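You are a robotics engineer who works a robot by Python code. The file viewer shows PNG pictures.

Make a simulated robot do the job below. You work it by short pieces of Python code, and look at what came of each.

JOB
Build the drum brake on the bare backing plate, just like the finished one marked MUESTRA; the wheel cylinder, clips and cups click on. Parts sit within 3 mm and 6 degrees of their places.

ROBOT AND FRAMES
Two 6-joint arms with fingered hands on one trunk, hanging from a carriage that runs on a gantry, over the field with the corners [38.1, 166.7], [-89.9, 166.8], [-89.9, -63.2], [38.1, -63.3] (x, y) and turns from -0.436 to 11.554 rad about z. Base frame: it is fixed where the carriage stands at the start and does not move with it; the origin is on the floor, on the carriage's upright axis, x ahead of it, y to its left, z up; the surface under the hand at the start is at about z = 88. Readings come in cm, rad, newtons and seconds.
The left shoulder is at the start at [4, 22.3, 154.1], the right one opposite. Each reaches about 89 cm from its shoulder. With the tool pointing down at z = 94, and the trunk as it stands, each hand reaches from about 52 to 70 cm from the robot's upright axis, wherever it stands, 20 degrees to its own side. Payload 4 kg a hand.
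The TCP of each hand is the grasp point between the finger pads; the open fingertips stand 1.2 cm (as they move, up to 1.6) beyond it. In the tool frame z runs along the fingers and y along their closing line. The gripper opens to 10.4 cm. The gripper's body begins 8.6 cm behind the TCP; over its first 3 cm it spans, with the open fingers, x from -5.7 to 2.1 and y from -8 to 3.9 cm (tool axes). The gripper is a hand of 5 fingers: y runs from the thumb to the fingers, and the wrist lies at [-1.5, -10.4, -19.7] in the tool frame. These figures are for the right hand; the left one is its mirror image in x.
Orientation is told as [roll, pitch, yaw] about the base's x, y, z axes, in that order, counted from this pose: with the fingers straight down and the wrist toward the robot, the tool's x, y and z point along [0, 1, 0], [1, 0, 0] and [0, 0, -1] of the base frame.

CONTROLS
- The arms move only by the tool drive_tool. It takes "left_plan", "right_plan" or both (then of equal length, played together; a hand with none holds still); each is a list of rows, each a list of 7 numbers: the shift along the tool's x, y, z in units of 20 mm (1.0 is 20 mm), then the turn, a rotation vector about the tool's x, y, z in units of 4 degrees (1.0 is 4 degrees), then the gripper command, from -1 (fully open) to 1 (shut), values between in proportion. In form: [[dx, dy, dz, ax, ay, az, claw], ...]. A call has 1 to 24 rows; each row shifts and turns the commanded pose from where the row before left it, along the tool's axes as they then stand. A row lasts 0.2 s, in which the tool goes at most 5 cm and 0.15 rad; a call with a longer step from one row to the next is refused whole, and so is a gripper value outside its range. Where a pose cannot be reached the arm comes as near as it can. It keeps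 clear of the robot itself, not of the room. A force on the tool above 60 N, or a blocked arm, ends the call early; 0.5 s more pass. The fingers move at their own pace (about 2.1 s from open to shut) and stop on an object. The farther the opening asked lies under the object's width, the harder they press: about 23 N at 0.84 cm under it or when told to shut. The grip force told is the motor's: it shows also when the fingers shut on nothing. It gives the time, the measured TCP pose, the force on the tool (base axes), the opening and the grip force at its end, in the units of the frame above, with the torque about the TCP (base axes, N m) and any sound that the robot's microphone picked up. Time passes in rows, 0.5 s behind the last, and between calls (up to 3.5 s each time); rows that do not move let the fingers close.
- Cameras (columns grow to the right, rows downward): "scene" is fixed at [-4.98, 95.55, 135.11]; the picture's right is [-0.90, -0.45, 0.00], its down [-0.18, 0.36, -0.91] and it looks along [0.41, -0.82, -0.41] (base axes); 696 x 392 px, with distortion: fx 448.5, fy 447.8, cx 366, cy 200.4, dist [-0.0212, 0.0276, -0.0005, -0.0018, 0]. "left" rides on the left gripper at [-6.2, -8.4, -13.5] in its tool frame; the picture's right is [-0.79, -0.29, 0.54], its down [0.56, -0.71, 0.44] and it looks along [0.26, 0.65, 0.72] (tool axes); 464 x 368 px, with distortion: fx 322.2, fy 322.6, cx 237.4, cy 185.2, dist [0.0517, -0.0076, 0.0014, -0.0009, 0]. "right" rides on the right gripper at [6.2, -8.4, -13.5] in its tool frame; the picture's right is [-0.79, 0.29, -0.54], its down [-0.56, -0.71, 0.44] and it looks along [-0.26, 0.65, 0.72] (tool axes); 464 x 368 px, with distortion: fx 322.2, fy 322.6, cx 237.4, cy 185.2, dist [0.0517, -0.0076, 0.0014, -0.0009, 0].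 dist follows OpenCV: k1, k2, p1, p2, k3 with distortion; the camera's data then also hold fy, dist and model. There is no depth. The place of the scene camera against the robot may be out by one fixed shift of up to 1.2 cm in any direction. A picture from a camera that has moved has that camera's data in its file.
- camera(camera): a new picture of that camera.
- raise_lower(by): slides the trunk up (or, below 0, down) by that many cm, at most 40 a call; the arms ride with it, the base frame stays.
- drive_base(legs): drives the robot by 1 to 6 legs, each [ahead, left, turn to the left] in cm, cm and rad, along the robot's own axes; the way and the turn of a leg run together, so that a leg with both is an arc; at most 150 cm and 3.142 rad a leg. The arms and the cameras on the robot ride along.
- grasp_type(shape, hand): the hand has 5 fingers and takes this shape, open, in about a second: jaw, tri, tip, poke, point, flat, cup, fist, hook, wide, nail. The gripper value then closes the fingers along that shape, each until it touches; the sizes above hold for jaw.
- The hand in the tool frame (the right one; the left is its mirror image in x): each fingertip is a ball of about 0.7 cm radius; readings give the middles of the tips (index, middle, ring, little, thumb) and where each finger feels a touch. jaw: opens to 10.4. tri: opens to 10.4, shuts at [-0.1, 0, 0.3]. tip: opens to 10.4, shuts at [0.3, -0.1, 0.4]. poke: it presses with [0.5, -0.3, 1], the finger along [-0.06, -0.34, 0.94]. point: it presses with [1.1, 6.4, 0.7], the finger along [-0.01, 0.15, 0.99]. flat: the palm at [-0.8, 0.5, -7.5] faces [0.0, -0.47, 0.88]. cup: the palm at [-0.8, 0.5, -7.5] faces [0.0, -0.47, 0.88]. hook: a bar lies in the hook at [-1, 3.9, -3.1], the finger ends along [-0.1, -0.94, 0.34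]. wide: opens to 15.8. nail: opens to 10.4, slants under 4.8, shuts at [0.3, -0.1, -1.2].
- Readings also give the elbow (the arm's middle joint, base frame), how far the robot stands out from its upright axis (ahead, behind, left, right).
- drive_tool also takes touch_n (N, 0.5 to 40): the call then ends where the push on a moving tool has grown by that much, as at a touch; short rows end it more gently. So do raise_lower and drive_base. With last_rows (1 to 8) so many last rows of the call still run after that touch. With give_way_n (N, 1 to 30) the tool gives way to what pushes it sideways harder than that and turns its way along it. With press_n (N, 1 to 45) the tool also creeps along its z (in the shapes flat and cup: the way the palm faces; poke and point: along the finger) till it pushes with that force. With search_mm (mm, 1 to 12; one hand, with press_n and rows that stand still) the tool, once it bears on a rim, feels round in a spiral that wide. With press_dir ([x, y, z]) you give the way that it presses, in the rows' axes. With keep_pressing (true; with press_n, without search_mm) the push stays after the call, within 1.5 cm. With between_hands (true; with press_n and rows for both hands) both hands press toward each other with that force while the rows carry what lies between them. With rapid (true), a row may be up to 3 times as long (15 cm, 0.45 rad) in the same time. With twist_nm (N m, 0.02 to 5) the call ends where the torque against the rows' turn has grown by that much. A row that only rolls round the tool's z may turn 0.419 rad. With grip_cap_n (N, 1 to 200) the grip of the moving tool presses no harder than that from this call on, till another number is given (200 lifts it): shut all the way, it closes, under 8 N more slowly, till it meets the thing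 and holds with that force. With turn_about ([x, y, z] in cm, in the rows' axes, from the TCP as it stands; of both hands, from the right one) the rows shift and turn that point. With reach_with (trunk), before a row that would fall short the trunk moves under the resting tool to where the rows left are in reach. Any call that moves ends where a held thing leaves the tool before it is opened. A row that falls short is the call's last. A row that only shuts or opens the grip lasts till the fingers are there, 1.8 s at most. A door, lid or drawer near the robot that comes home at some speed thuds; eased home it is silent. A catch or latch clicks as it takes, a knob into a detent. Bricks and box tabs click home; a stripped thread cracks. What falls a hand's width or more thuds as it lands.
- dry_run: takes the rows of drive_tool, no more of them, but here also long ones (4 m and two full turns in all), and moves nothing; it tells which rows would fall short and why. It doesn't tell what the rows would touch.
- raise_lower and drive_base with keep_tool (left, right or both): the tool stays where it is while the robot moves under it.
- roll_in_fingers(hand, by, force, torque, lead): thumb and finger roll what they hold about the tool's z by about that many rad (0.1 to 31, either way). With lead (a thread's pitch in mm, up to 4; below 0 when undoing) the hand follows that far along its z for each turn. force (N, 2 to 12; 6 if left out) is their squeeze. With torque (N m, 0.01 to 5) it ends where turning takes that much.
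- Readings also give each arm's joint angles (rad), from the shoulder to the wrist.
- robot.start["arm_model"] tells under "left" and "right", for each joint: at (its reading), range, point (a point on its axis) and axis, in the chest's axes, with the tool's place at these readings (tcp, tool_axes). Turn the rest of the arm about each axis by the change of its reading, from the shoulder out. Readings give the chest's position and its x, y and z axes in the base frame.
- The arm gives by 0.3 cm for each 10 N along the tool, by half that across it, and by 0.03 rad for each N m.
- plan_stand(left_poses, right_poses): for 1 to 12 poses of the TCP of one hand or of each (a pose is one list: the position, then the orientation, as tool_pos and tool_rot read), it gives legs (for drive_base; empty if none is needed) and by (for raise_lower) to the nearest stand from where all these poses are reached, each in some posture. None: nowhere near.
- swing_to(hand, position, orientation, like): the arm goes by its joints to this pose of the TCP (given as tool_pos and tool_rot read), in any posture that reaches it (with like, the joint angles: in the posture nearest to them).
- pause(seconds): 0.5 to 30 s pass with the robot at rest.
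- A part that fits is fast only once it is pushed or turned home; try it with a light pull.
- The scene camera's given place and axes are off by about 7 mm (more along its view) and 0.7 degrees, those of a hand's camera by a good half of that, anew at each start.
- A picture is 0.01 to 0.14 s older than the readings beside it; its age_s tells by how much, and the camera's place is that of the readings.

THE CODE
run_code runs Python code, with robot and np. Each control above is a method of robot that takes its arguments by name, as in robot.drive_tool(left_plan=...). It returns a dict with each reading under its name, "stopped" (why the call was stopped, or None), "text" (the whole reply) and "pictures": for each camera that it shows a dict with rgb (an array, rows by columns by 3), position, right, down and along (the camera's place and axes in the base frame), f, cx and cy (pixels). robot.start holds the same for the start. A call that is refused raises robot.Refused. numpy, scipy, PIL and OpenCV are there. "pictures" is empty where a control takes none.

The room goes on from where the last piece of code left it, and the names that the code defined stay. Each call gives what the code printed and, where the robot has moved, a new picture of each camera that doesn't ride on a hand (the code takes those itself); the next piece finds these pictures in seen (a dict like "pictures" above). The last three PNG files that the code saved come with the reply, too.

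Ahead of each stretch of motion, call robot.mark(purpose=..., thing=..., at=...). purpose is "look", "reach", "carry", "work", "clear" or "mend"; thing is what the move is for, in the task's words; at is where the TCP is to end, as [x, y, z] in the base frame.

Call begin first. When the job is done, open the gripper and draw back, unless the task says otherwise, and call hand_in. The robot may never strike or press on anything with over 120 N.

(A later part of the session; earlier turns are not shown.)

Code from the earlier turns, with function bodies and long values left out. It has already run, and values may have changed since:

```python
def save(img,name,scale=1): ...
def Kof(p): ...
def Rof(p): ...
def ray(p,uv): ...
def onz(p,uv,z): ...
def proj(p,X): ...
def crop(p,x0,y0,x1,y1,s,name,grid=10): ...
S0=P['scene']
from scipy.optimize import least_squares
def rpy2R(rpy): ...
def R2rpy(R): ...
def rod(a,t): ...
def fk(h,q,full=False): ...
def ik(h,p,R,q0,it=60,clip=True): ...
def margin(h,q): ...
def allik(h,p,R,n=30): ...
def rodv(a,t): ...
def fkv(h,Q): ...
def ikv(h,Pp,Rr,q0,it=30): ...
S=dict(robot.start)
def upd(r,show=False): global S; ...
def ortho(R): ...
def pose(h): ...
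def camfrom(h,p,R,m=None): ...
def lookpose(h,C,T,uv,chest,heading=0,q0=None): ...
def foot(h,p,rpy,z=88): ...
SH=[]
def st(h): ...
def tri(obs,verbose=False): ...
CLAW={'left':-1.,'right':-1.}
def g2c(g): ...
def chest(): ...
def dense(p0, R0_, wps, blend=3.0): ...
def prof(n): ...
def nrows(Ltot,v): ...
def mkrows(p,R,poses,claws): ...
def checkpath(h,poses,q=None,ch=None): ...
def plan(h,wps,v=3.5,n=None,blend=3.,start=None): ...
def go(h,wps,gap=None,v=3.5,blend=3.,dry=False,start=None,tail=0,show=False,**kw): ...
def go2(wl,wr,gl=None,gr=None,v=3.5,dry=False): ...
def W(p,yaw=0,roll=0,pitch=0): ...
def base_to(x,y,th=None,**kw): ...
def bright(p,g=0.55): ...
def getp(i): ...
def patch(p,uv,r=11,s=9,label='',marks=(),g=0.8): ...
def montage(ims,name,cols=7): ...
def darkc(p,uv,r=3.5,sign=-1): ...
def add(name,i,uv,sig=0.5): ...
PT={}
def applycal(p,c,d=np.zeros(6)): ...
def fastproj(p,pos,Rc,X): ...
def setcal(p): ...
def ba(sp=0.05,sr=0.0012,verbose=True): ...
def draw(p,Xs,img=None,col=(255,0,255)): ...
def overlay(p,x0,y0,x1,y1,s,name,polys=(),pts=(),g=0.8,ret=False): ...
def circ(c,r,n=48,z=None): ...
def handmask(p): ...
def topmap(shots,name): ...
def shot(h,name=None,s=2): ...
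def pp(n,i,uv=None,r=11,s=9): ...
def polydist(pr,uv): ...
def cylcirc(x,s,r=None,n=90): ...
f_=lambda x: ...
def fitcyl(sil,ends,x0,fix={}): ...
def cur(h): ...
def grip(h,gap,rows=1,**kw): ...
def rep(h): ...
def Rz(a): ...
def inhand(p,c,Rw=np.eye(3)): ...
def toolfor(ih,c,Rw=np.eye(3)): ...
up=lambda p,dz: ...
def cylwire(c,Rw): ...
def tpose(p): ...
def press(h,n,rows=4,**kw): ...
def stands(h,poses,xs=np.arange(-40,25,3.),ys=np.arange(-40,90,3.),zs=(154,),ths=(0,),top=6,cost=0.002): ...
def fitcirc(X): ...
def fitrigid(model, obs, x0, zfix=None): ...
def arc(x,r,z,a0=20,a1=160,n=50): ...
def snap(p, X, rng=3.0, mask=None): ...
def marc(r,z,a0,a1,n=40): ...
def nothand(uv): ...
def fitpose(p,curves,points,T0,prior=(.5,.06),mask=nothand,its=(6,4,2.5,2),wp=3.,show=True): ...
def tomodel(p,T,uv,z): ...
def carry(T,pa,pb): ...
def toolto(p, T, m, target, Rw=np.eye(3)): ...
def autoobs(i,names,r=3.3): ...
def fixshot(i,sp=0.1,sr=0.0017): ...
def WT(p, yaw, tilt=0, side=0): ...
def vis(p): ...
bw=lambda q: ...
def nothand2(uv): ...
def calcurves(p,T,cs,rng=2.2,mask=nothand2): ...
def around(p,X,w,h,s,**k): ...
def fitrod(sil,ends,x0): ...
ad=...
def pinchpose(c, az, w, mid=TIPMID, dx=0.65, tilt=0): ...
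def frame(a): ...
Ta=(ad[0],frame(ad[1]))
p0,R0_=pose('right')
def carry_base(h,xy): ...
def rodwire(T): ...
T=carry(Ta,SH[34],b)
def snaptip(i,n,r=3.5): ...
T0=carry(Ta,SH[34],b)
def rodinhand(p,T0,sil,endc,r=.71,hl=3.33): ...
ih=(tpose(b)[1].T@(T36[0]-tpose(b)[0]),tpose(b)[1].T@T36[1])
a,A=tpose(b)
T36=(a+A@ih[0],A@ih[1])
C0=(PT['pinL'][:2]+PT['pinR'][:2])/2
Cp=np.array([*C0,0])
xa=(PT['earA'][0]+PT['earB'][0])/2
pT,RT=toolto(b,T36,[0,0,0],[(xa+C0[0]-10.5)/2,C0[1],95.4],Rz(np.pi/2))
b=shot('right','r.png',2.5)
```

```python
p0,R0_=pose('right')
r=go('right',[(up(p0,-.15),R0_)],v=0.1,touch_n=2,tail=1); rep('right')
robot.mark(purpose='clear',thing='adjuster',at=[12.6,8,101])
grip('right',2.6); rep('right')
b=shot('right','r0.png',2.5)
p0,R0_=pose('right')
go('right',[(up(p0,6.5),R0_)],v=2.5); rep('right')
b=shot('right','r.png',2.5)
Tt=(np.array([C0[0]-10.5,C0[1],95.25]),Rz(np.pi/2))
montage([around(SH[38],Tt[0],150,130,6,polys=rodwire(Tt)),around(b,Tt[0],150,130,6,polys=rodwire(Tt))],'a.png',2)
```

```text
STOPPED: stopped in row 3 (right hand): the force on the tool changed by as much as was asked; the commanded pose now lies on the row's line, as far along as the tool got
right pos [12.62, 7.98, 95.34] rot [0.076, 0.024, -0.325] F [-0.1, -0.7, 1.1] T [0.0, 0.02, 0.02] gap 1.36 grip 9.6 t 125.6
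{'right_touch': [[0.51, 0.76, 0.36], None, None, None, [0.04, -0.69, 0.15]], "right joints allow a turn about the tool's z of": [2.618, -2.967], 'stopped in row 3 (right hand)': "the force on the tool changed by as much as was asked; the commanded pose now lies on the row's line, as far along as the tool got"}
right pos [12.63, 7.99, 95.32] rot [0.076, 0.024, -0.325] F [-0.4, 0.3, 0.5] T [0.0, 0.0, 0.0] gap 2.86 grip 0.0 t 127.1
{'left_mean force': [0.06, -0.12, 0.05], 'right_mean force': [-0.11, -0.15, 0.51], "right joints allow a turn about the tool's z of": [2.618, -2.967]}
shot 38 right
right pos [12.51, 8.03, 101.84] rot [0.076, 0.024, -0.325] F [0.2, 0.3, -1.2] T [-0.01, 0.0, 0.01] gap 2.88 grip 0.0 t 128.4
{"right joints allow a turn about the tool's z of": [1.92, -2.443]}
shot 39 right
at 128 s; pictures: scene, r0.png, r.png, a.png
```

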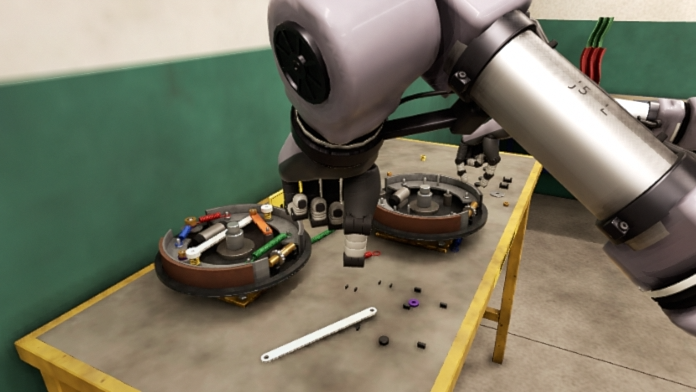

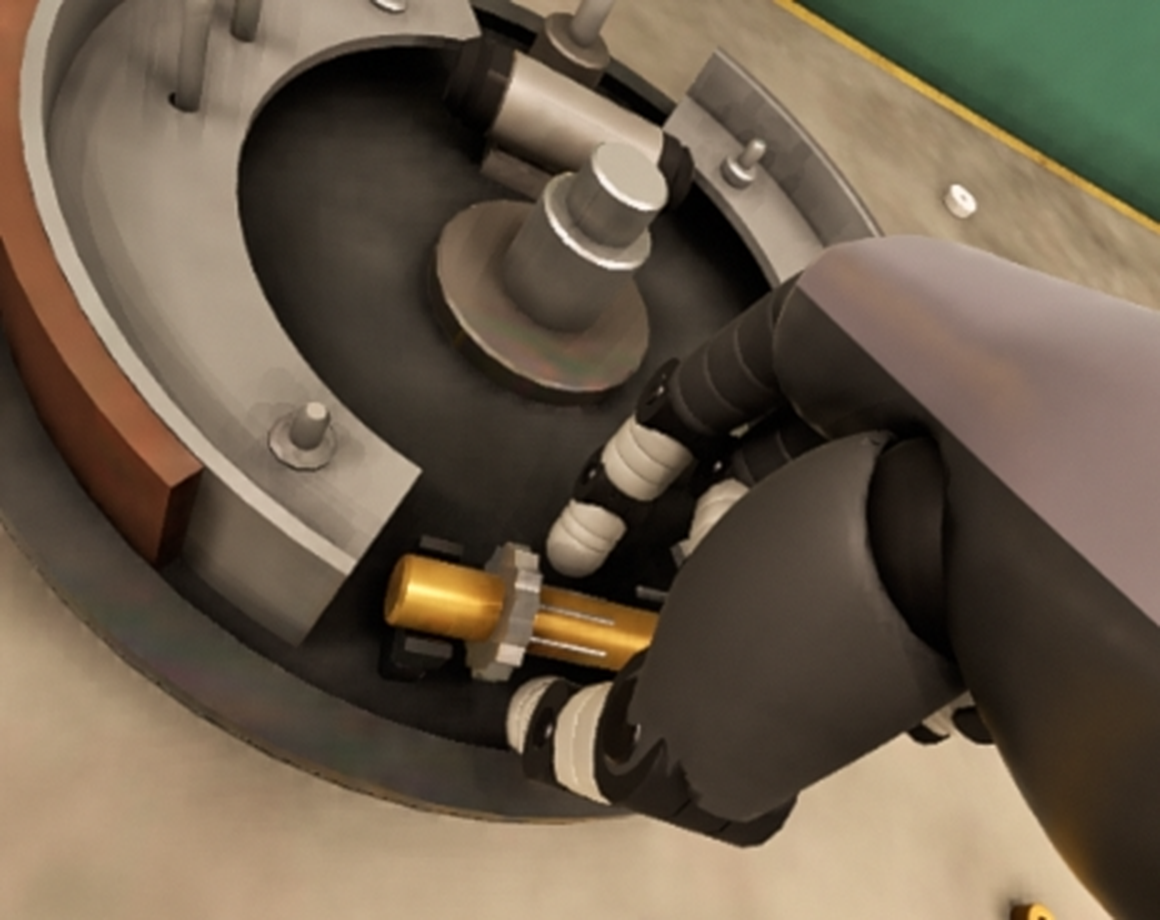

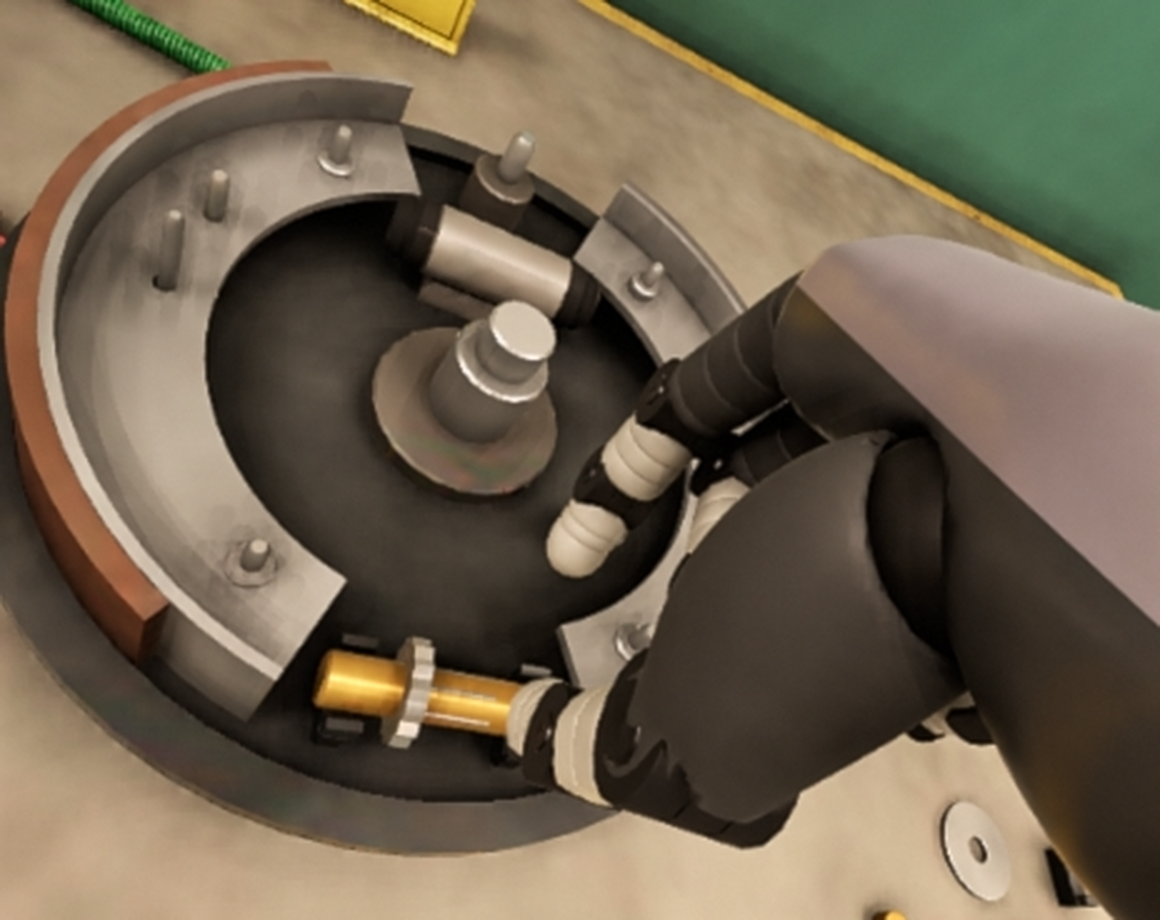

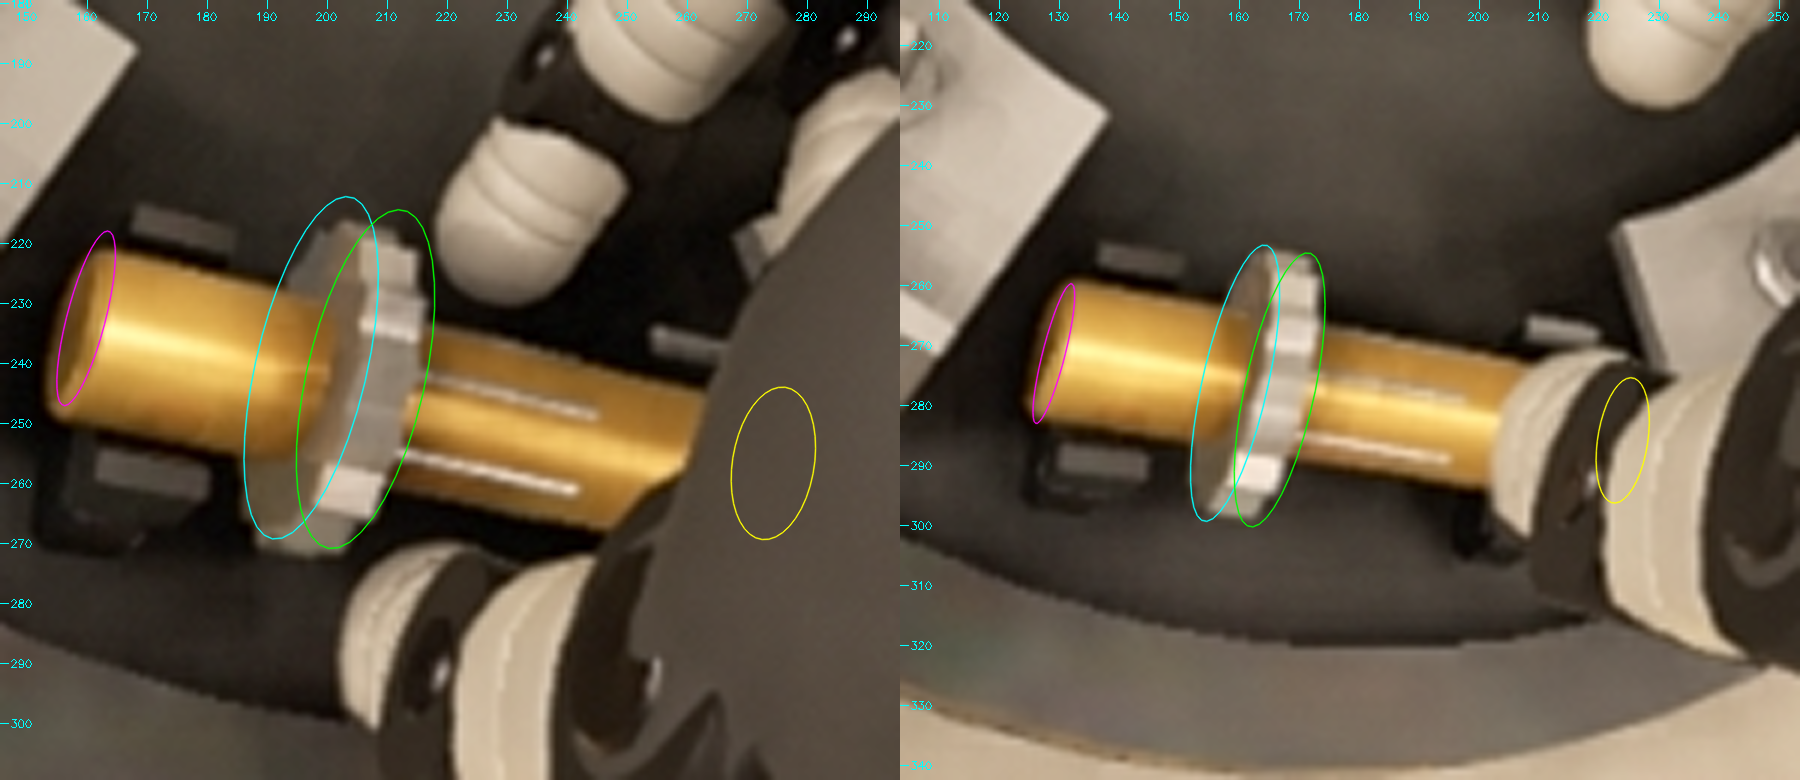

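```python
c,_=chest(); print(c)
for h,C,T,uv in [('right',(-4,-12,97),(22,6,89),(110,250)),('right',(0,-16,97),(22,6,89),(110,250)),('left',(-4,28,97),(22,10,89),(360,250)),('left',(0,34,97),(22,10,89),(360,250))]:
  for ch in ([-27.5,41,154],[-38,20,154],[-42,10,154]):
    print(h,C,ch)
    for o in lookpose(h,np.array(C,float),T,uv,np.array(ch))[:2]: print('   ',o)
```

```text
[-27.59  40.52 154.13]
right (-4, -12, 97) [-27.5, 41, 154]
    (np.float64(0.59), array([ 5. ,  1. , 90.5]), array([-2.71,  1.45,  0.96]), array([-0.29,  0.57,  0.  ,  1.04,  2.26, -0.78,  1.12]))
    (np.float64(0.52), array([ 5.1,  0.4, 89.6]), array([ 2.37,  1.4 , -0.18]), array([-0.23,  0.55,  0.  ,  0.9 ,  2.33, -0.81,  0.84]))
right (-4, -12, 97) [-38, 20, 154]
    (np.float64(0.55), array([12. , -6.2, 97.4]), array([-0.42, -0.89,  1.06]), array([ 0.14,  0.39,  0.  ,  0.9 ,  2.31, -1.08, -2.39]))
    (np.float64(0.53), array([11.7, -5.4, 98. ]), array([-0.64, -0.8 ,  1.27]), array([ 0.08,  0.4 ,  0.  ,  1.04,  2.24, -1.04, -2.47]))
right (-4, -12, 97) [-42, 10, 154]
    (np.float64(0.58), array([11.7, -5.4, 98. ]), array([-0.64, -0.8 ,  1.27]), array([ 0.14,  0.2 ,  0.  ,  1.08,  2.03, -0.91, -2.42]))
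    (np.float64(0.55), array([12. , -6.2, 97.4]), array([-0.42, -0.89,  1.06]), array([ 0.19,  0.21,  0.  ,  0.95,  2.14, -0.94, -2.36]))
right (0, -16, 97) [-27.5, 41, 154]
    (np.float64(0.36), array([ 6.4, -1.5, 90.7]), array([-2.42,  1.43,  1.42]), array([-0.06,  0.6 ,  0.  ,  0.71,  2.11, -1.09,  1.09]))
    (np.float64(-1.0), array([ 6.5, -0.8, 92.7]), array([-1.71,  1.14,  2.03]), array([-0.36,  0.67,  0.  ,  1.26,  2.09, -0.95, -3.  ]))
right (0, -16, 97) [-38, 20, 154]
    (np.float64(0.6), array([ 6.4, -1.5, 90.7]), array([-2.42,  1.43,  1.42]), array([-0.08,  0.22,  0.  ,  1.2 ,  1.48, -0.75,  1.59]))
    (np.float64(0.53), array([ 6.6, -2.1, 89.8]), array([2.57, 1.43, 0.18]), array([-0.05,  0.22,  0.  ,  1.11,  1.57, -0.71,  1.32]))
right (0, -16, 97) [-42, 10, 154]
    (np.float64(0.42), array([13.8, -6.1, 98.4]), array([-0.76, -0.71,  1.57]), array([ 0.37,  0.22,  0.  ,  0.78,  1.93, -1.17, -2.55]))
    (np.float64(0.42), array([ 6.6, -2.1, 89.8]), array([2.57, 1.43, 0.18]), array([ 0.04,  0.01,  0.  ,  1.06,  1.32, -0.63,  1.4 ]))
left (-4, 28, 97) [-27.5, 41, 154]
    (np.float64(0.08), array([12.2, 24. , 93.6]), array([-0.66, -0.84, -0.04]), array([ 0.15, -0.32,  0.  ,  0.41,  2.54, -0.96, -2.68]))
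    (np.float64(0.06), array([12.3, 23.7, 94.6]), array([-0.42, -0.92, -0.27]), array([ 0.02, -0.35,  0.  ,  0.73,  2.32, -0.82, -2.65]))
left (-4, 28, 97) [-38, 20, 154]
    (np.float64(0.4), array([12.3, 23.7, 94.6]), array([-0.42, -0.92, -0.27]), array([ 0.14, -0.  ,  0.  ,  0.85,  2.27, -0.83, -2.2 ]))
    (np.float64(0.39), array([12.3, 23.2, 95.6]), array([-0.14, -0.95, -0.54]), array([ 0.1 , -0.01,  0.  ,  0.99,  2.15, -0.8 , -2.24]))
left (-4, 28, 97) [-42, 10, 154]
    (np.float64(0.54), array([12. , 22. , 97.2]), array([ 0.41, -0.88, -1.06]), array([ 0.17,  0.14,  0.  ,  1.01,  2.06, -0.89, -2.34]))
    (np.float64(0.52), array([11.6, 21.3, 97.8]), array([ 0.62, -0.79, -1.27]), array([ 0.13,  0.12,  0.  ,  1.12,  1.94, -0.87, -2.39]))
left (0, 34, 97) [-27.5, 41, 154]
    (np.float64(0.14), array([15. , 26.3, 94.3]), array([-0.55, -0.89, -0.37]), array([ 0.15, -0.26,  0.  ,  0.68,  2.09, -0.89, -2.29]))
    (np.float64(0.12), array([14.9, 26. , 95.2]), array([-0.28, -0.95, -0.62]), array([ 0.09, -0.28,  0.  ,  0.85,  1.93, -0.87, -2.3 ]))
left (0, 34, 97) [-38, 20, 154]
    (np.float64(0.45), array([14.4, 24.9, 97. ]), array([ 0.29, -0.92, -1.17]), array([ 0.27,  0.05,  0.  ,  0.86,  1.92, -1.05, -2.27]))
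    (np.float64(0.44), array([14. , 24.3, 97.7]), array([ 0.53, -0.85, -1.4 ]), array([ 0.22,  0.03,  0.  ,  1.  ,  1.82, -1.04, -2.33]))
left (0, 34, 97) [-42, 10, 154]
    (np.float64(0.43), array([12.8, 22.9, 98.6]), array([ 0.87, -0.62, -1.72]), array([ 0.31,  0.17,  0.  ,  0.92,  1.81, -1.17, -2.58]))
    (np.float64(0.41), array([ 6.5, 20.2, 89.4]), array([-2.16,  1.32,  0.16]), array([ 0.08,  0.  ,  0.  ,  0.97,  1.44, -0.61,  1.12]))
at 128 s; pictures: none, as the robot has not moved
```

```python
print(onz(S0,(454.5,248.5),88.38),onz(S0,(458,240),88.75))
TH={'left':np.array([-0.03,-5.95,0.24]),'right':np.array([0.0,-5.93,0.24])}
def thumbpose(h,tip,yaw,tilt,side=0):
    R=WT([0,0,0],np.radians(yaw),np.radians(tilt),np.radians(side))[1]; return np.array(tip,float)-R@TH[h],R
def pathscore(h,wps,q0,B,th=0,start=None,n=14):
    # follow the path from posture q0 for many stands B at once
    H=Rz(th); Q=np.array(np.broadcast_to(q0,(len(B),7))); sc=np.full(len(B),9.)
    f,L=dense(*wps[0],wps[1:],0.01)
    for k,u in enumerate(np.linspace(0,L,n)):
        p,R=f(u); Q,e,mg,sv=ikv(h,(p-B)@H,H.T@R,Q,25 if k==0 else 8)
        sc=np.minimum(sc,np.where(e<3e-3,np.minimum(mg,3*sv),-1))
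    return sc,Q
ua=np.array([np.cos(np.radians(-30)),np.sin(np.radians(-30)),0]); L1=np.array([13.9,14.7,89.1])
wp=[W((8,35,112),-0.9),thumbpose('left',L1-9*ua+[0,0,3],-30,68),thumbpose('left',L1,-30,68),thumbpose('left',L1-9*ua,-30,68)]
for z in (154,146,138,130):
  for th in (0,-.35,.35):
    B=np.array([(x,y,z) for x in np.arange(-62,-10,4.) for y in np.arange(-40,45,4.)])
    sc,Q=pathscore('left',wp,[0,.3,0,2,.7,-1.6,-.56],B,th,n=22)
    for i in np.argsort(-sc)[:2]: print(th,B[i],sc[i].round(2),Q[i].round(2))
```

```text
[13.67974093 14.62454964 88.38      ] [13.87033255 11.38453682 88.75      ]
0 [-30.   8. 154.] 0.22 [-0.12  0.1   0.    0.86  2.65 -1.22 -2.71]
0 [-30.   4. 154.] 0.18 [-0.11  0.17  0.    0.84  2.69 -1.25 -2.67]
-0.35 [-62. -40. 154.] -1.0 [ 0.36  0.7   0.    0.03  2.75 -1.72 -1.76]
-0.35 [-62. -36. 154.] -1.0 [ 0.05  0.74  0.    0.53  2.86 -1.23 -2.06]
0.35 [-18.  -8. 154.] 0.38 [-0.05  0.26  0.    0.77  2.45 -1.49 -2.47]
0.35 [-18.  -4. 154.] 0.37 [-0.12  0.21  0.    0.88  2.42 -1.42 -2.47]
0 [-38.   8. 146.] 0.31 [-0.14  0.11  0.    1.29  2.53 -0.88 -2.47]
0 [-42.   4. 146.] 0.29 [-0.02  0.18  0.    1.15  2.57 -0.91 -2.43]
-0.35 [-62. -40. 146.] -1.0 [ 0.05  0.81  0.    0.52  2.86 -1.35 -1.86]
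-0.35 [-62. -36. 146.] -1.0 [ 0.43  0.74  0.    0.03  2.74 -1.65 -1.89]
0.35 [-22.  -8. 146.] 0.35 [-0.22  0.31  0.    1.33  2.45 -1.17 -2.22]
0.35 [-22. -12. 146.] 0.33 [-0.17  0.37  0.    1.24  2.51 -1.23 -2.22]
0 [-42.   0. 138.] 0.28 [-0.15  0.33  0.    1.54  2.58 -0.68 -2.23]
0 [-46.  -4. 138.] 0.26 [-0.02  0.38  0.    1.38  2.61 -0.75 -2.2 ]
-0.35 [-46.  28. 138.] 0.06 [-0.11 -0.05  0.    1.49  2.74 -0.49 -2.78]
-0.35 [-42.  24. 138.] 0.06 [-0.26  0.02  0.    1.62  2.81 -0.5  -2.79]
0.35 [-22. -12. 138.] 0.25 [-0.31  0.49  0.    1.63  2.58 -0.99 -2.09]
0.35 [-22.  -8. 138.] 0.24 [-0.36  0.41  0.    1.71  2.48 -0.94 -2.07]
0 [-62.   4. 130.] 0.22 [ 0.4   0.14  0.    1.21  2.1  -0.61 -1.88]
0 [-58. -12. 130.] 0.21 [ 0.35  0.47  0.    1.14  2.45 -0.77 -1.92]
-0.35 [-62.  24. 130.] 0.13 [ 0.23  0.14  0.    1.42  2.49 -0.27 -2.32]
-0.35 [-62.  28. 130.] 0.13 [ 0.27  0.06  0.    1.36  2.47 -0.27 -2.39]
0.35 [-50. -12. 130.] 0.24 [ 0.41  0.13  0.    1.21  1.98 -0.93 -1.71]
0.35 [-54.   0. 130.] 0.21 [ 0.4  -0.14  0.    1.22  1.75 -0.84 -1.74]
at 128 s; pictures: none, as the robot has not moved
```

```python
L1=np.array([13.75,14.65,89.1])
sc,Q=pathscore('left',wp,[0,.3,0,2,.7,-1.6,-.56],np.array([[-26,0,154.]]),.17,n=22); print(sc,Q.round(2))
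hov=thumbpose('left',L1-9*ua+[0,0,1.8],-30,68)
robot.mark(purpose='reach',thing='blue spring under the backing plate',at=hov[0].tolist())
upd(robot.grasp_type(shape='jaw',hand='left')); CLAW['left']=-1
base_to(-26,0,0.17); st('left'); st('right')
mid=thumbpose('left',L1-11*ua+[0,0,8],-33,55)
print(go('left',[mid,hov],dry=True))
ps=plan('left',[mid,hov],3.2); rows=mkrows(*pose('left'),ps,[-1]*len(ps)); print(len(rows))
print(robot.dry_run(left_plan=rows[:24])['text'][:600])
```

```text
[0.3233772] [[-0.09  0.17  0.    0.84  2.53 -1.32 -2.57]]
left pos [9.4, 29.25, 114.09] rot [-0.001, -0.004, -0.736] F [-0.3, 0.1, -0.2] T [0.0, 0.01, -0.02] gap 9.78 grip 0.0 q [-0.054, 0.272, 0.0, 2.25, 0.731, -1.635, -0.559] base [-25.78, 0.08, 0.164] chest [-26.2, -0.0, 153.97] t 132.0
right pos [18.53, -25.7, 101.84] rot [0.075, 0.024, -0.167] F [-0.1, 1.4, -0.1] T [-0.04, 0.03, -0.02] gap 2.88 grip 0.1 q [-0.257, 0.147, 0.0, 1.929, -0.044, -1.066, 0.449] base [-25.78, 0.08, 0.164] chest [-26.2, -0.0, 153.97] t 132.0
DRY 13 {'margin': 0.25, 'err': 0.0001, 'dq': 0.33, 'q': array([-0.16,  0.19,  0.  ,  1.01,  2.54, -1.23, -2.51])}
{'margin': 0.25, 'err': 0.0001, 'dq': 0.33, 'q': array([-0.16,  0.19,  0.  ,  1.01,  2.54, -1.23, -2.51])}
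14
every row is in reach
left fingertips at the last pose, as now bent (base frame): [[9.2, 16.0, 101.7], [10.4, 17.8, 101.9], [11.1, 19.8, 102.0], [10.7, 22.7, 102.3], [5.7, 19.2, 91.0]]
at 132 s; pictures: scene
```

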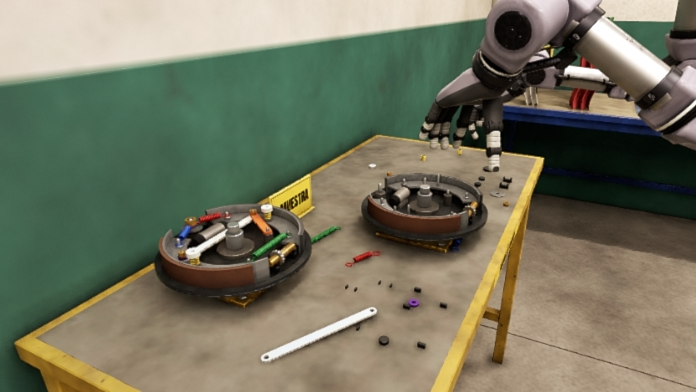

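```python
go('left',[mid,hov],v=2.8); st('left')
a=shot('left','l.png',2.5)
u=proj(a,[20,9,89]); print(u)
crop(bright(a,.55),200,140,464,368,5.5,'a.png')
```

```text
left pos [7.62, 18.19, 96.66] rot [-0.007, -1.185, -0.517] F [0.0, -0.2, 0.5] T [0.0, -0.04, -0.01] gap 9.78 grip 0.1 q [-0.161, 0.188, 0.0, 1.004, 2.541, -1.237, -2.513] base [-25.77, 0.03, 0.164] chest [-26.14, -0.12, 154.15] t 138.1
shot 40 left
[367.67424525 309.86252429]
at 138 s; pictures: scene, l.png, a.png
```

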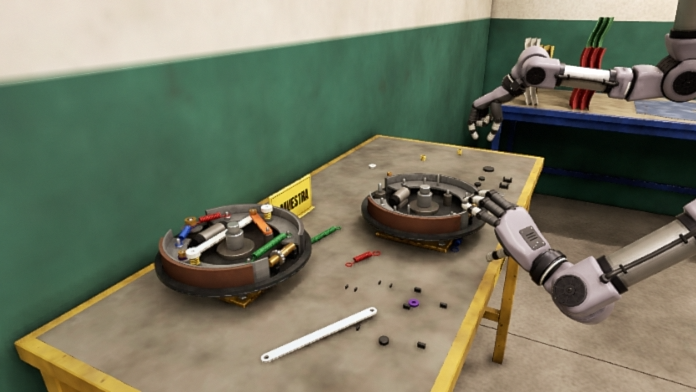

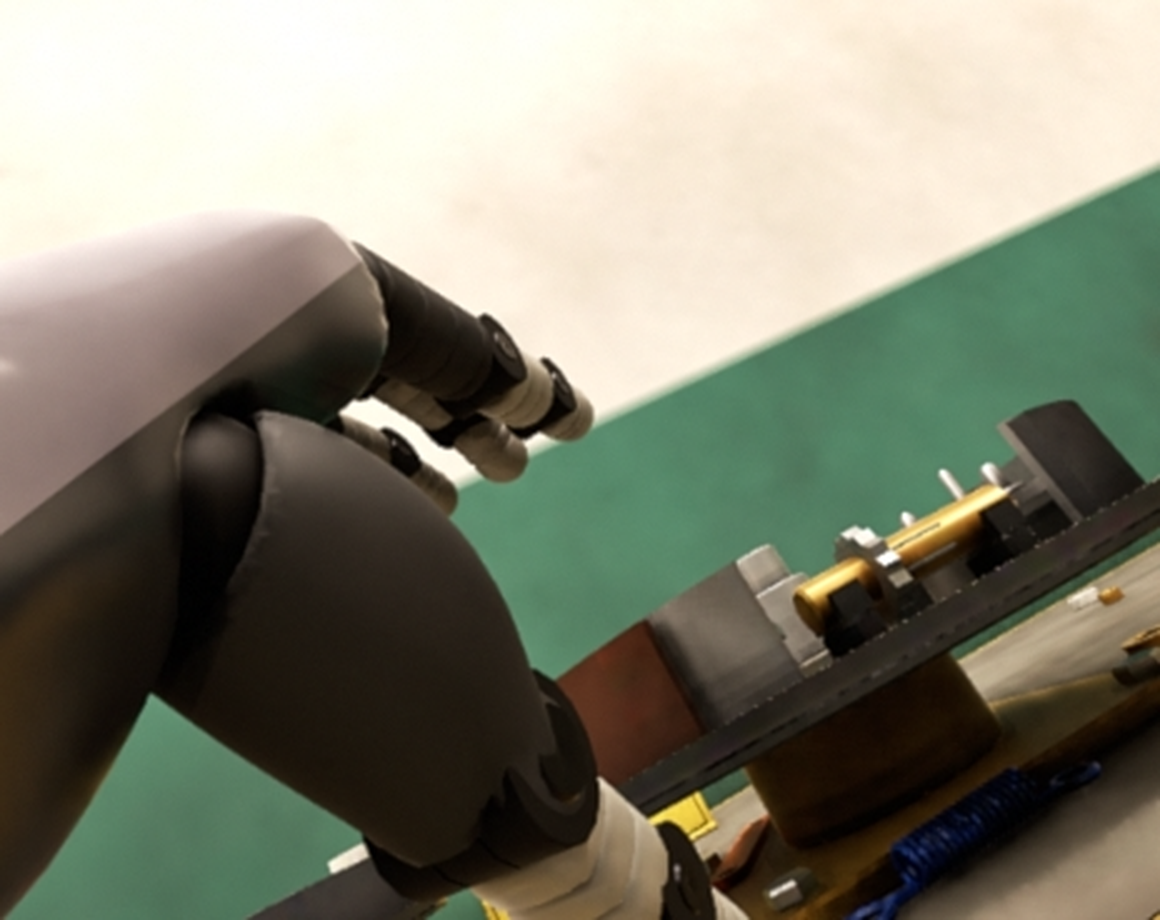

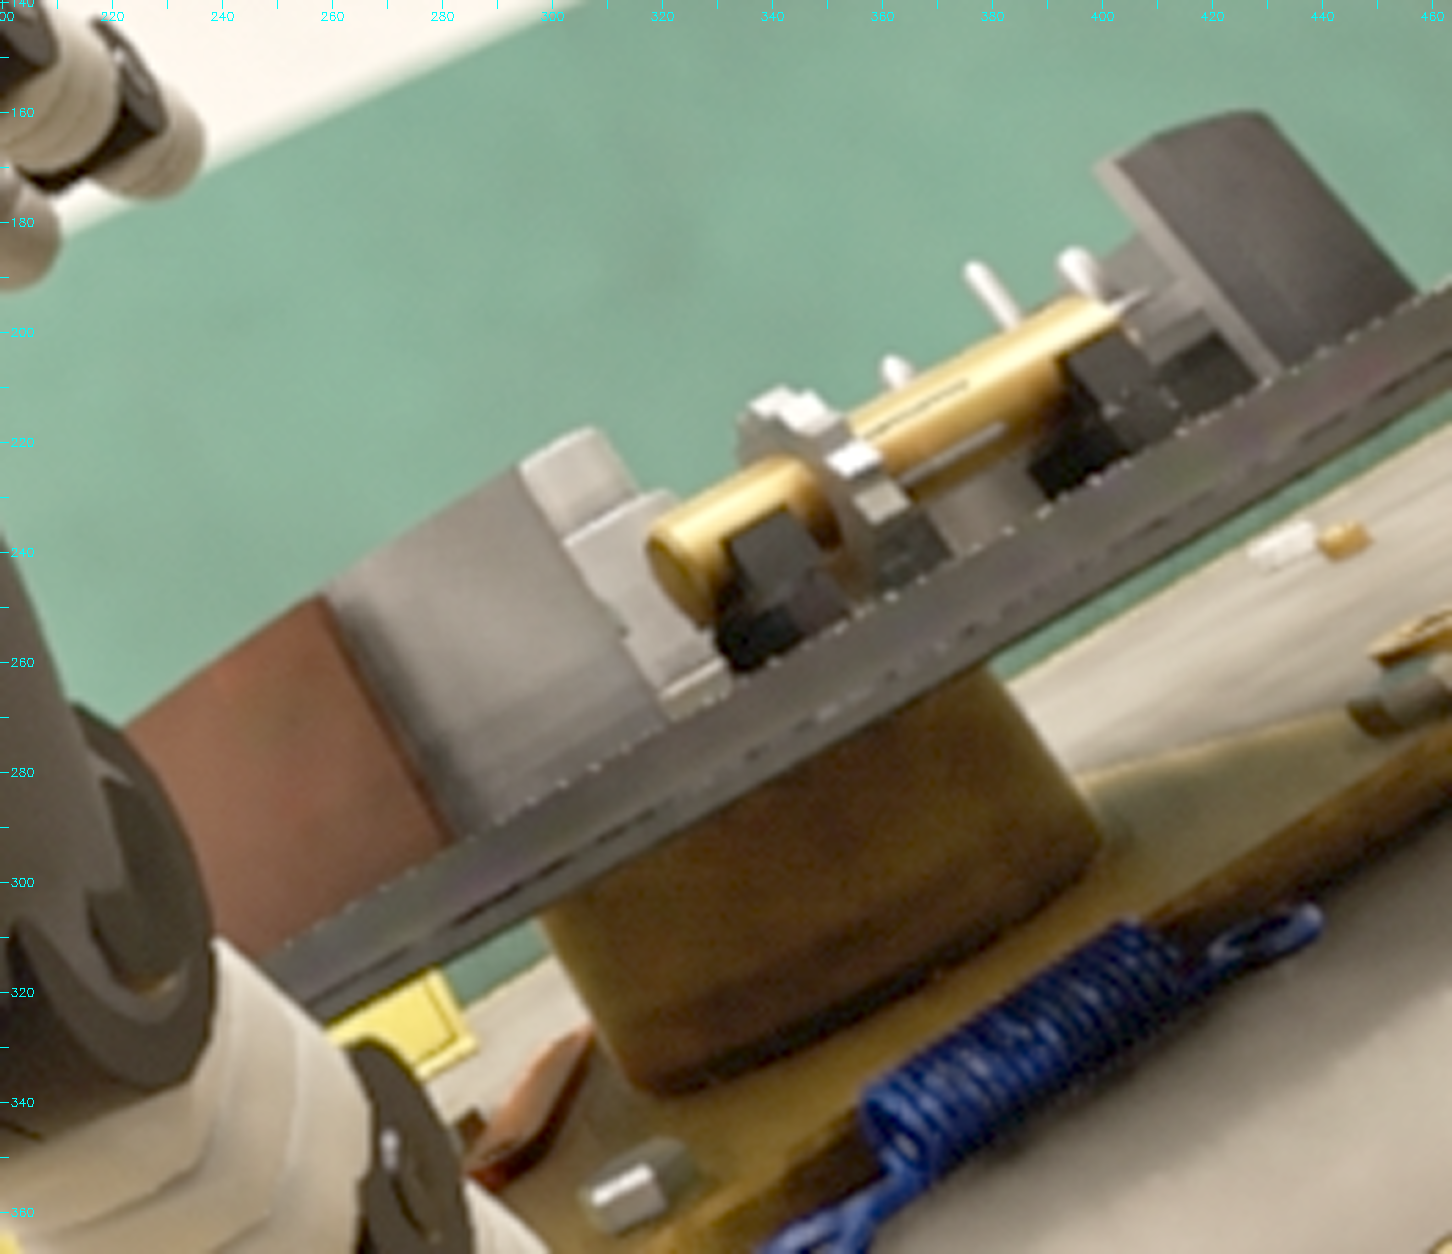

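```python
a=SH[40]
for n,i,uv,sg in [('pinR',40,(376.5,187.8),.6),('lev',40,(361.7,205),.8),('cup2',40,(432.5,236.3),.8),('clipS1',40,(443.5,236),.8),('hub',40,(300.8,220.5),1.5),('gR',40,(394.5,185.8),.8)]: 
    print(n,(proj(a,PT[n])-uv).round(1)); add(n,i,uv,sg)
fixshot(40)
print('cam',a['position'])
print('lever',onz(a,[(307,327),(299,330),(287,349),(290,354),(298,346),(307,333)],89.35).round(1).tolist())
print('column foot',fitcirc(onz(a,[(316,337),(335,337),(360,324),(385,308),(399,293)],89.05)))
print('bolt',onz(a,[(315,353)],89.7).round(1),onz(a,[(455,265)],89.7).round(1))
print('blue',onz(a,[(430,309.5),(345,364)],88.38).round(2),onz(a,[(411,313),(364,345)],88.75).round(2))
for uv in [(300,303),(380,260),(455,216),(300,282),(380,238),(455,193)]:
    d=ray(a,uv)[0]; o=a['position']; q=o[:2]-C0; A_=d[:2]@d[:2]; B_=2*q@d[:2]; t=(-B_-np.sqrt(B_*B_-4*A_*(q@q-14.0**2)))/(2*A_); print('rim z',uv,(o+t*d).round(2))
crop(bright(a,.45),265,305,345,368,14,'a.png')
crop(bright(S0,.45),365,220,470,262,14,'b.png')
```

```text
pinR [-1.2 -1.2]
lev [-1.2 -1.7]
cup2 [-0.7 -1.1]
clipS1 [-1.4 -2.3]
hub [-1.   0.8]
gR [-3.  -1.4]
DP [ 0.08 -0.    0.18] [-0.05 -0.03 -0.02] [ 0.4 -0.1 -0.4 -1.5  0.3  0.1  0.1  1.4  0.5 -0.2 -1.4  0.3]
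cam [-8.78820226 20.79548391 93.84054758]
lever [[29.9, 12.1, 89.4], [31.4, 12.7, 89.4], [24.3, 16.0, 89.4], [21.2, 16.4, 89.4], [22.4, 15.3, 89.4], [26.1, 13.2, 89.4]]
column foot (array([21.51,  9.72]), np.float64(4.1))
bolt [14.2 16.  89.7] [13.9  4.2 89.7]
blue [[13.55  7.97 88.38]
 [13.95 14.71 88.38]] [[13.73  9.15 88.75]
 [13.52 13.15 88.75]]
rim z (300, 303) [11.03 16.   92.78]
rim z (380, 260) [ 9.25 11.17 92.69]
rim z (455, 216) [ 9.51  5.24 92.69]
rim z (300, 282) [10.72 15.44 93.76]
rim z (380, 238) [ 9.14 10.42 93.68]
rim z (455, 193) [10.02  3.69 93.82]
at 138 s; pictures: a.png, b.png
```

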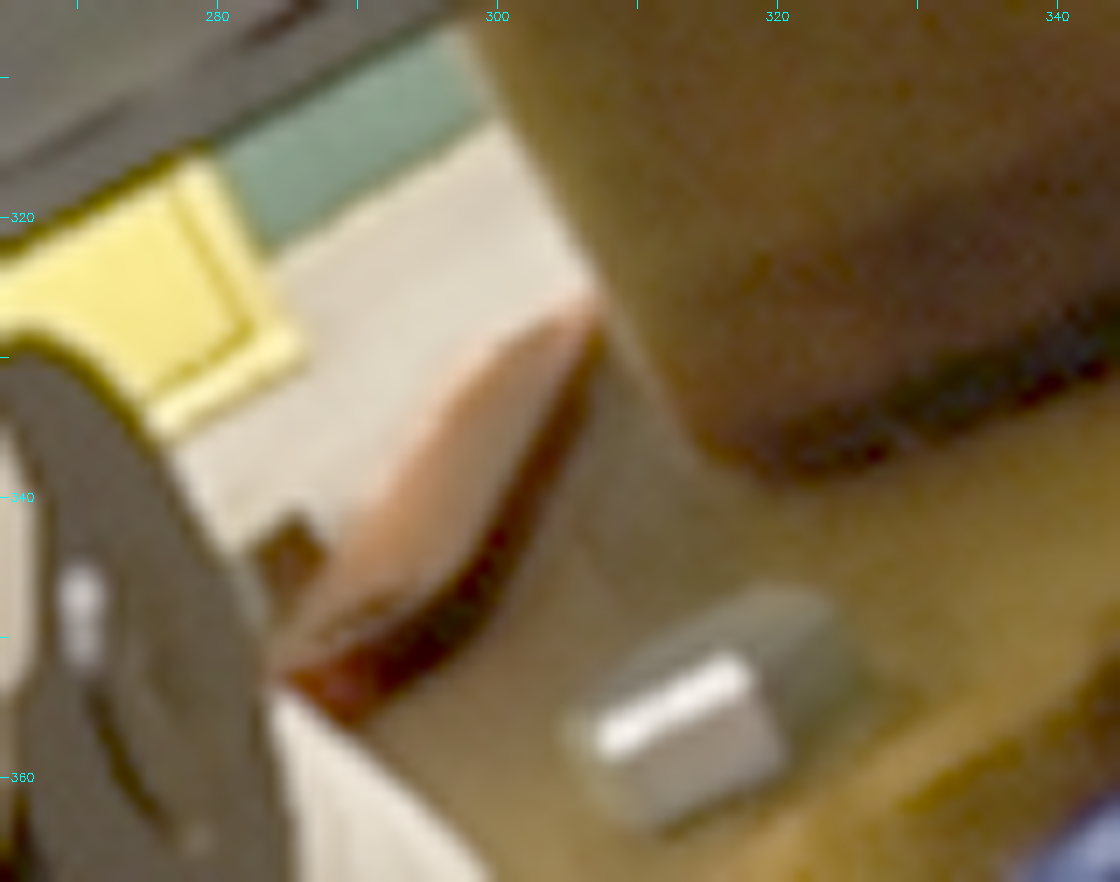

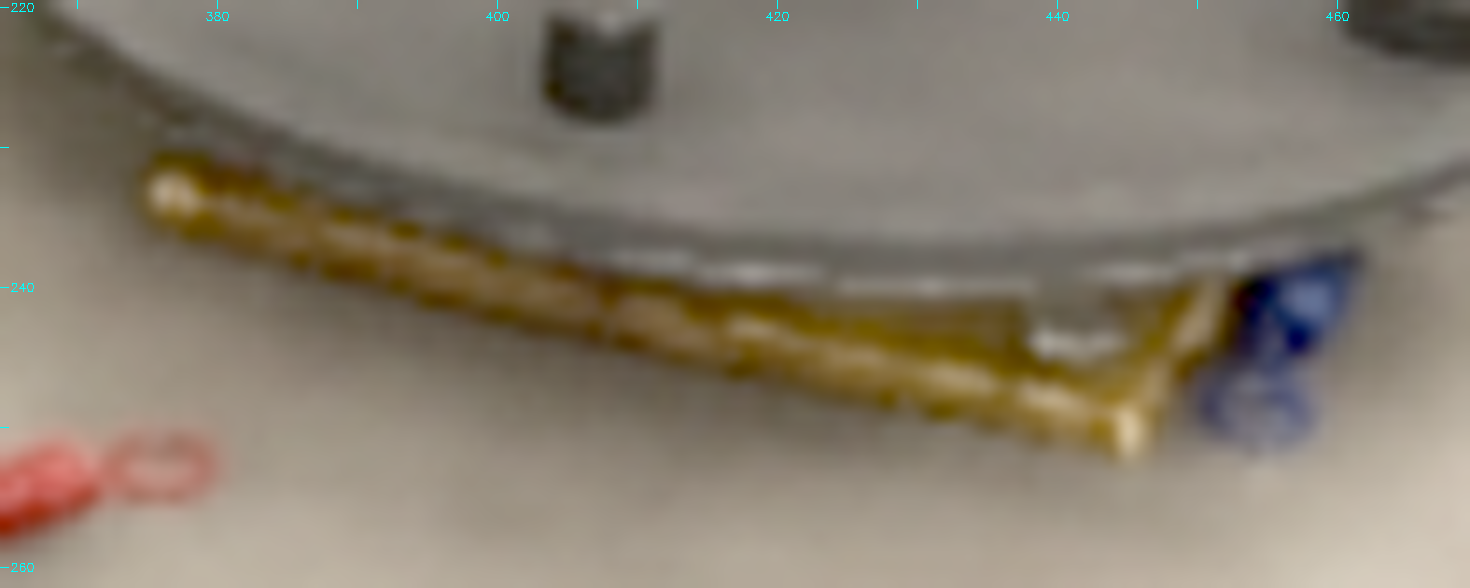

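```python
for z in (88.75,88.85,88.95): print(z,fitcirc(onz(a,[(316,337.5),(335,337),(360,324),(385,308),(399,293)],z)))
print(tri([(S0,np.array((454.5,248.5))),(a,np.array((345,364.5)))]))
s=shot('scene'); p,R=tpose(a); print(S['left_fingertips'])
overlay(s,440,180,620,330,7,'a.png',pts=[p+R@np.array([0,y,z]) for y in (-4,-6,-8) for z in range(0,-13,-2)])
```

```text
88.75 (array([23.39,  9.02]), np.float64(4.35))
88.85 (array([22.76,  9.25]), np.float64(4.26))
88.95 (array([22.13,  9.49]), np.float64(4.17))
(array([13.63799196, 14.81051225, 88.43489679]), array([-0.03278459,  0.21993139,  0.00194471, -0.0556529 ]))
shot 41 scene
[[-1.12, 5.69, 0.32], [0.98, 5.87, 0.36], [3.18, 5.89, 0.07], [5.49, 5.5, -1.77], [-0.04, -5.97, 0.13]]
at 140 s; pictures: a.png
```

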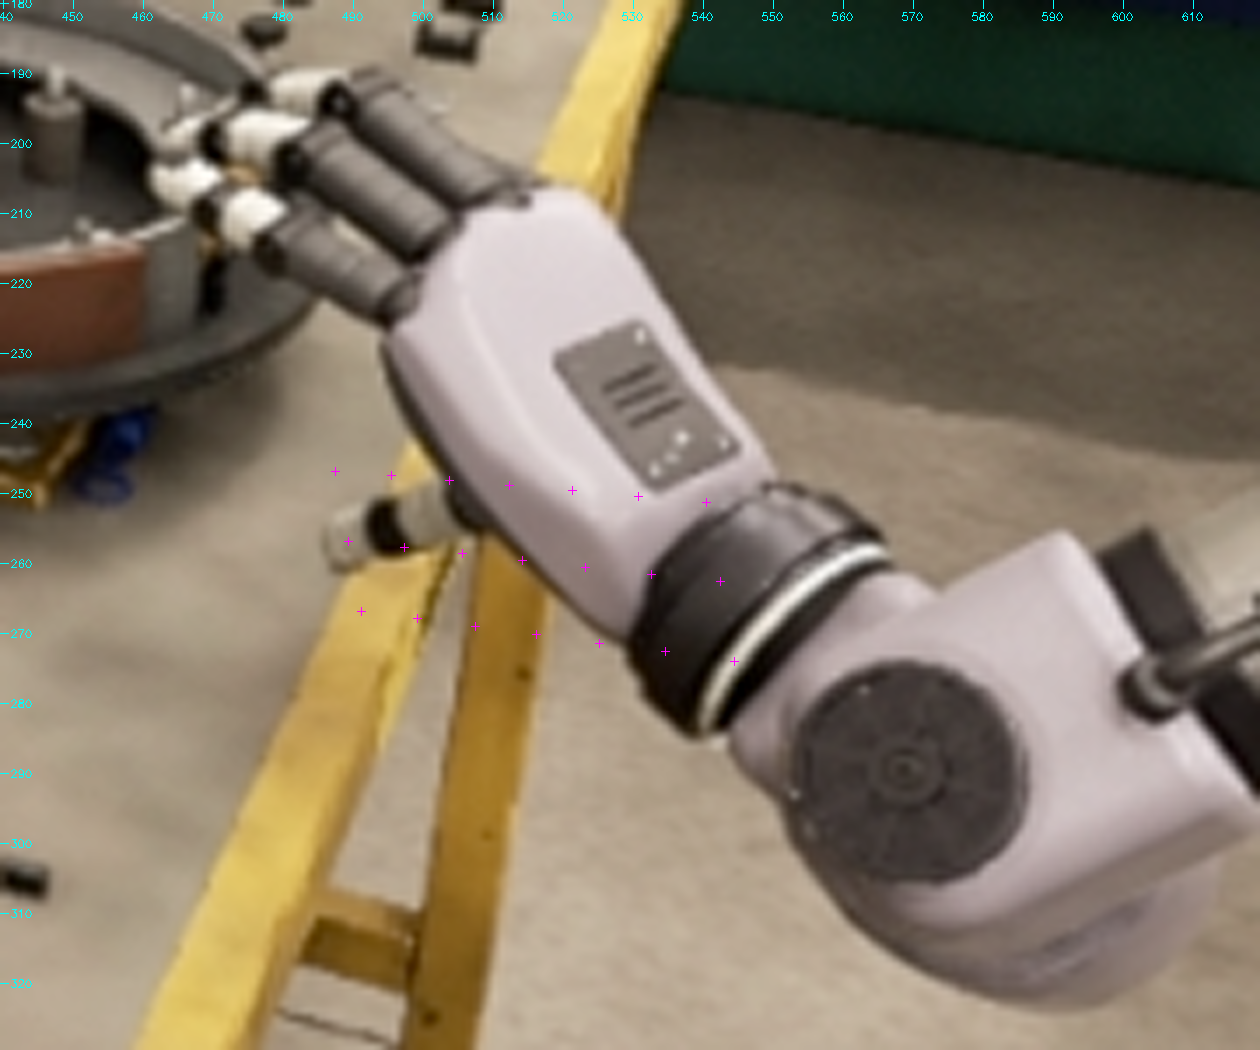

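```python
L1=np.array([13.66,14.8,89.1]); TH['left']=np.array([-0.03,-5.3,0.2])
w1=thumbpose('left',L1-5*ua+[0,0,.8],-30,78); w2=thumbpose('left',L1+[0,0,.55],-30,78)
ud=np.array([np.cos(np.radians(120)),np.sin(np.radians(120)),0])
print(go('left',[w1,w2,thumbpose('left',L1+11*ud,-30,78)],dry=True,start=tpose(a)))
go('left',[w1],gap=9.0,start=tpose(a),v=1.6); st('left'); print(S['left_fingertips'])
TH['left']=np.array(S['left_fingertips'][4])*.5+TH['left']*.5
w2=thumbpose('left',L1+[0,0,.55],-30,78)
go('left',[w2],start=w1,v=.5,touch_n=3); rep('left')
a=shot('left'); s=shot('scene')
tipw=a['tp']+a['tR']@np.array(S['left_fingertips'][4]); print(tipw)
montage([overlay(s,425,215,525,285,8,'',pts=[tipw,L1-[0,0,.7]],g=.6,ret=True),overlay(a,140,298,240,368,8,'',pts=[tipw,L1-[0,0,.7]],g=.5,ret=True)],'a.png',2); save(bright(a,.6),'l.png',2)
```

```text
DRY 9 {'margin': 0.19, 'err': 0.154, 'dq': 0.4, 'q': array([ 0.2 ,  0.22,  0.  ,  0.27,  2.63, -1.75, -2.64])}
{'margin': 0.19, 'err': 0.154, 'dq': 0.4, 'q': array([ 0.2 ,  0.22,  0.  ,  0.27,  2.63, -1.75, -2.64])}
NOT REACHABLE 6 {'margin': 0.0, 'err': 0.0835, 'dq': 0.4, 'q': array([ 0.13,  0.13,  0.  ,  0.43,  2.6 , -1.62, -2.69])}
Traceback (most recent call last):
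  File "code75", line 6, in <module>
    go('left',[w1],gap=9.0,start=tpose(a),v=1.6); st('left'); print(S['left_fingertips'])
    ~~^^^^^^^^^^^^^^^^^^^^^^^^^^^^^^^^^^^^^^^^^^
  File "code13", line 50, in go
    if not dry: raise RuntimeError('unreachable')
                ^^^^^^^^^^^^^^^^^^^^^^^^^^^^^^^^^
RuntimeError: unreachable
at 140 s; pictures: none, as the robot has not moved
```

```python
c,H=chest(); th=np.arctan2(H[1,0],H[0,0])
wp=[pose('left'),w1,w2,thumbpose('left',L1+11*ud,-30,78),thumbpose('left',L1+11*ud+[0,0,5],-30,70)]
B=np.array([c+[dx,dy,dz] for dz in (-4,-6,-8,-10,-12) for dx,dy in ((0,0),)])
sc,Q=pathscore('left',wp,S['left_joint angles'],B,th,n=20)
for b_,s_,q in zip(B,sc,Q): print(b_.round(1),s_.round(2),q.round(2))
```

```text
[-2.610e+01 -1.000e-01  1.502e+02] 0.2 [-0.23  0.32  0.    1.28  2.64 -1.11 -2.37]
[-2.610e+01 -1.000e-01  1.482e+02] 0.17 [-0.27  0.35  0.    1.39  2.65 -1.04 -2.34]
[-2.610e+01 -1.000e-01  1.462e+02] 0.15 [-0.31  0.37  0.    1.49  2.66 -0.98 -2.31]
[-2.610e+01 -1.000e-01  1.442e+02] 0.14 [-0.34  0.4   0.    1.58  2.68 -0.92 -2.29]
[-2.610e+01 -1.000e-01  1.422e+02] 0.12 [-0.37  0.43  0.    1.67  2.69 -0.86 -2.27]
at 140 s; pictures: none, as the robot has not moved
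```

```python
upd(robot.raise_lower(by=-5,keep_tool='both')); st('left')
go('left',[w1],gap=9.0,v=1.6); st('left'); print(S['left_fingertips'])
TH['left']=np.array(S['left_fingertips'][4])*.5+TH['left']*.5
w2=thumbpose('left',L1+[0,0,.55],-30,78)
go('left',[w2],v=.5,touch_n=3); rep('left')
a=shot('left'); s=shot('scene')
tipw=a['tp']+a['tR']@np.array(S['left_fingertips'][4]); print(tipw)
montage([overlay(s,425,215,525,285,8,'',pts=[tipw,L1-[0,0,.7]],g=.6,ret=True),overlay(a,140,298,240,368,8,'',pts=[tipw,L1-[0,0,.7]],g=.5,ret=True)],'a.png',2); save(bright(a,.6),'l.png',2)
```

```text
left pos [7.52, 18.14, 96.62] rot [-0.007, -1.184, -0.521] F [-0.4, 0.2, 0.3] T [-0.01, 0.0, 0.03] gap 9.78 grip 0.1 q [-0.295, 0.222, 0.0, 1.339, 2.532, -1.065, -2.396] base [-25.77, 0.03, 0.164] chest [-26.18, -0.04, 149.37] t 143.8
left pos [10.27, 16.87, 95.09] rot [0.003, -1.362, -0.518] F [0.5, -0.5, -0.7] T [0.02, 0.02, 0.0] gap 9.18 grip 0.0 q [-0.075, 0.148, 0.0, 0.908, 2.613, -1.381, -2.564] base [-25.77, 0.03, 0.164] chest [-26.21, -0.08, 149.12] t 145.7
[[-0.97, 4.52, 0.67], [1.01, 5.06, 0.41], [3.1, 5.13, 0.0], [5.31, 4.94, -1.49], [-0.01, -4.38, 0.54]]
left pos [14.21, 14.57, 94.54] rot [0.002, -1.361, -0.529] F [0.2, -0.4, 0.2] T [-0.02, -0.06, 0.01] gap 9.31 grip 0.1 t 148.6
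{"left joints allow a turn about the tool's z of": [0.873, -0.698]}
shot 42 left
shot 43 scene
[13.60380084 14.86272337 89.29813058]
at 149 s; pictures: scene, a.png, l.png
```

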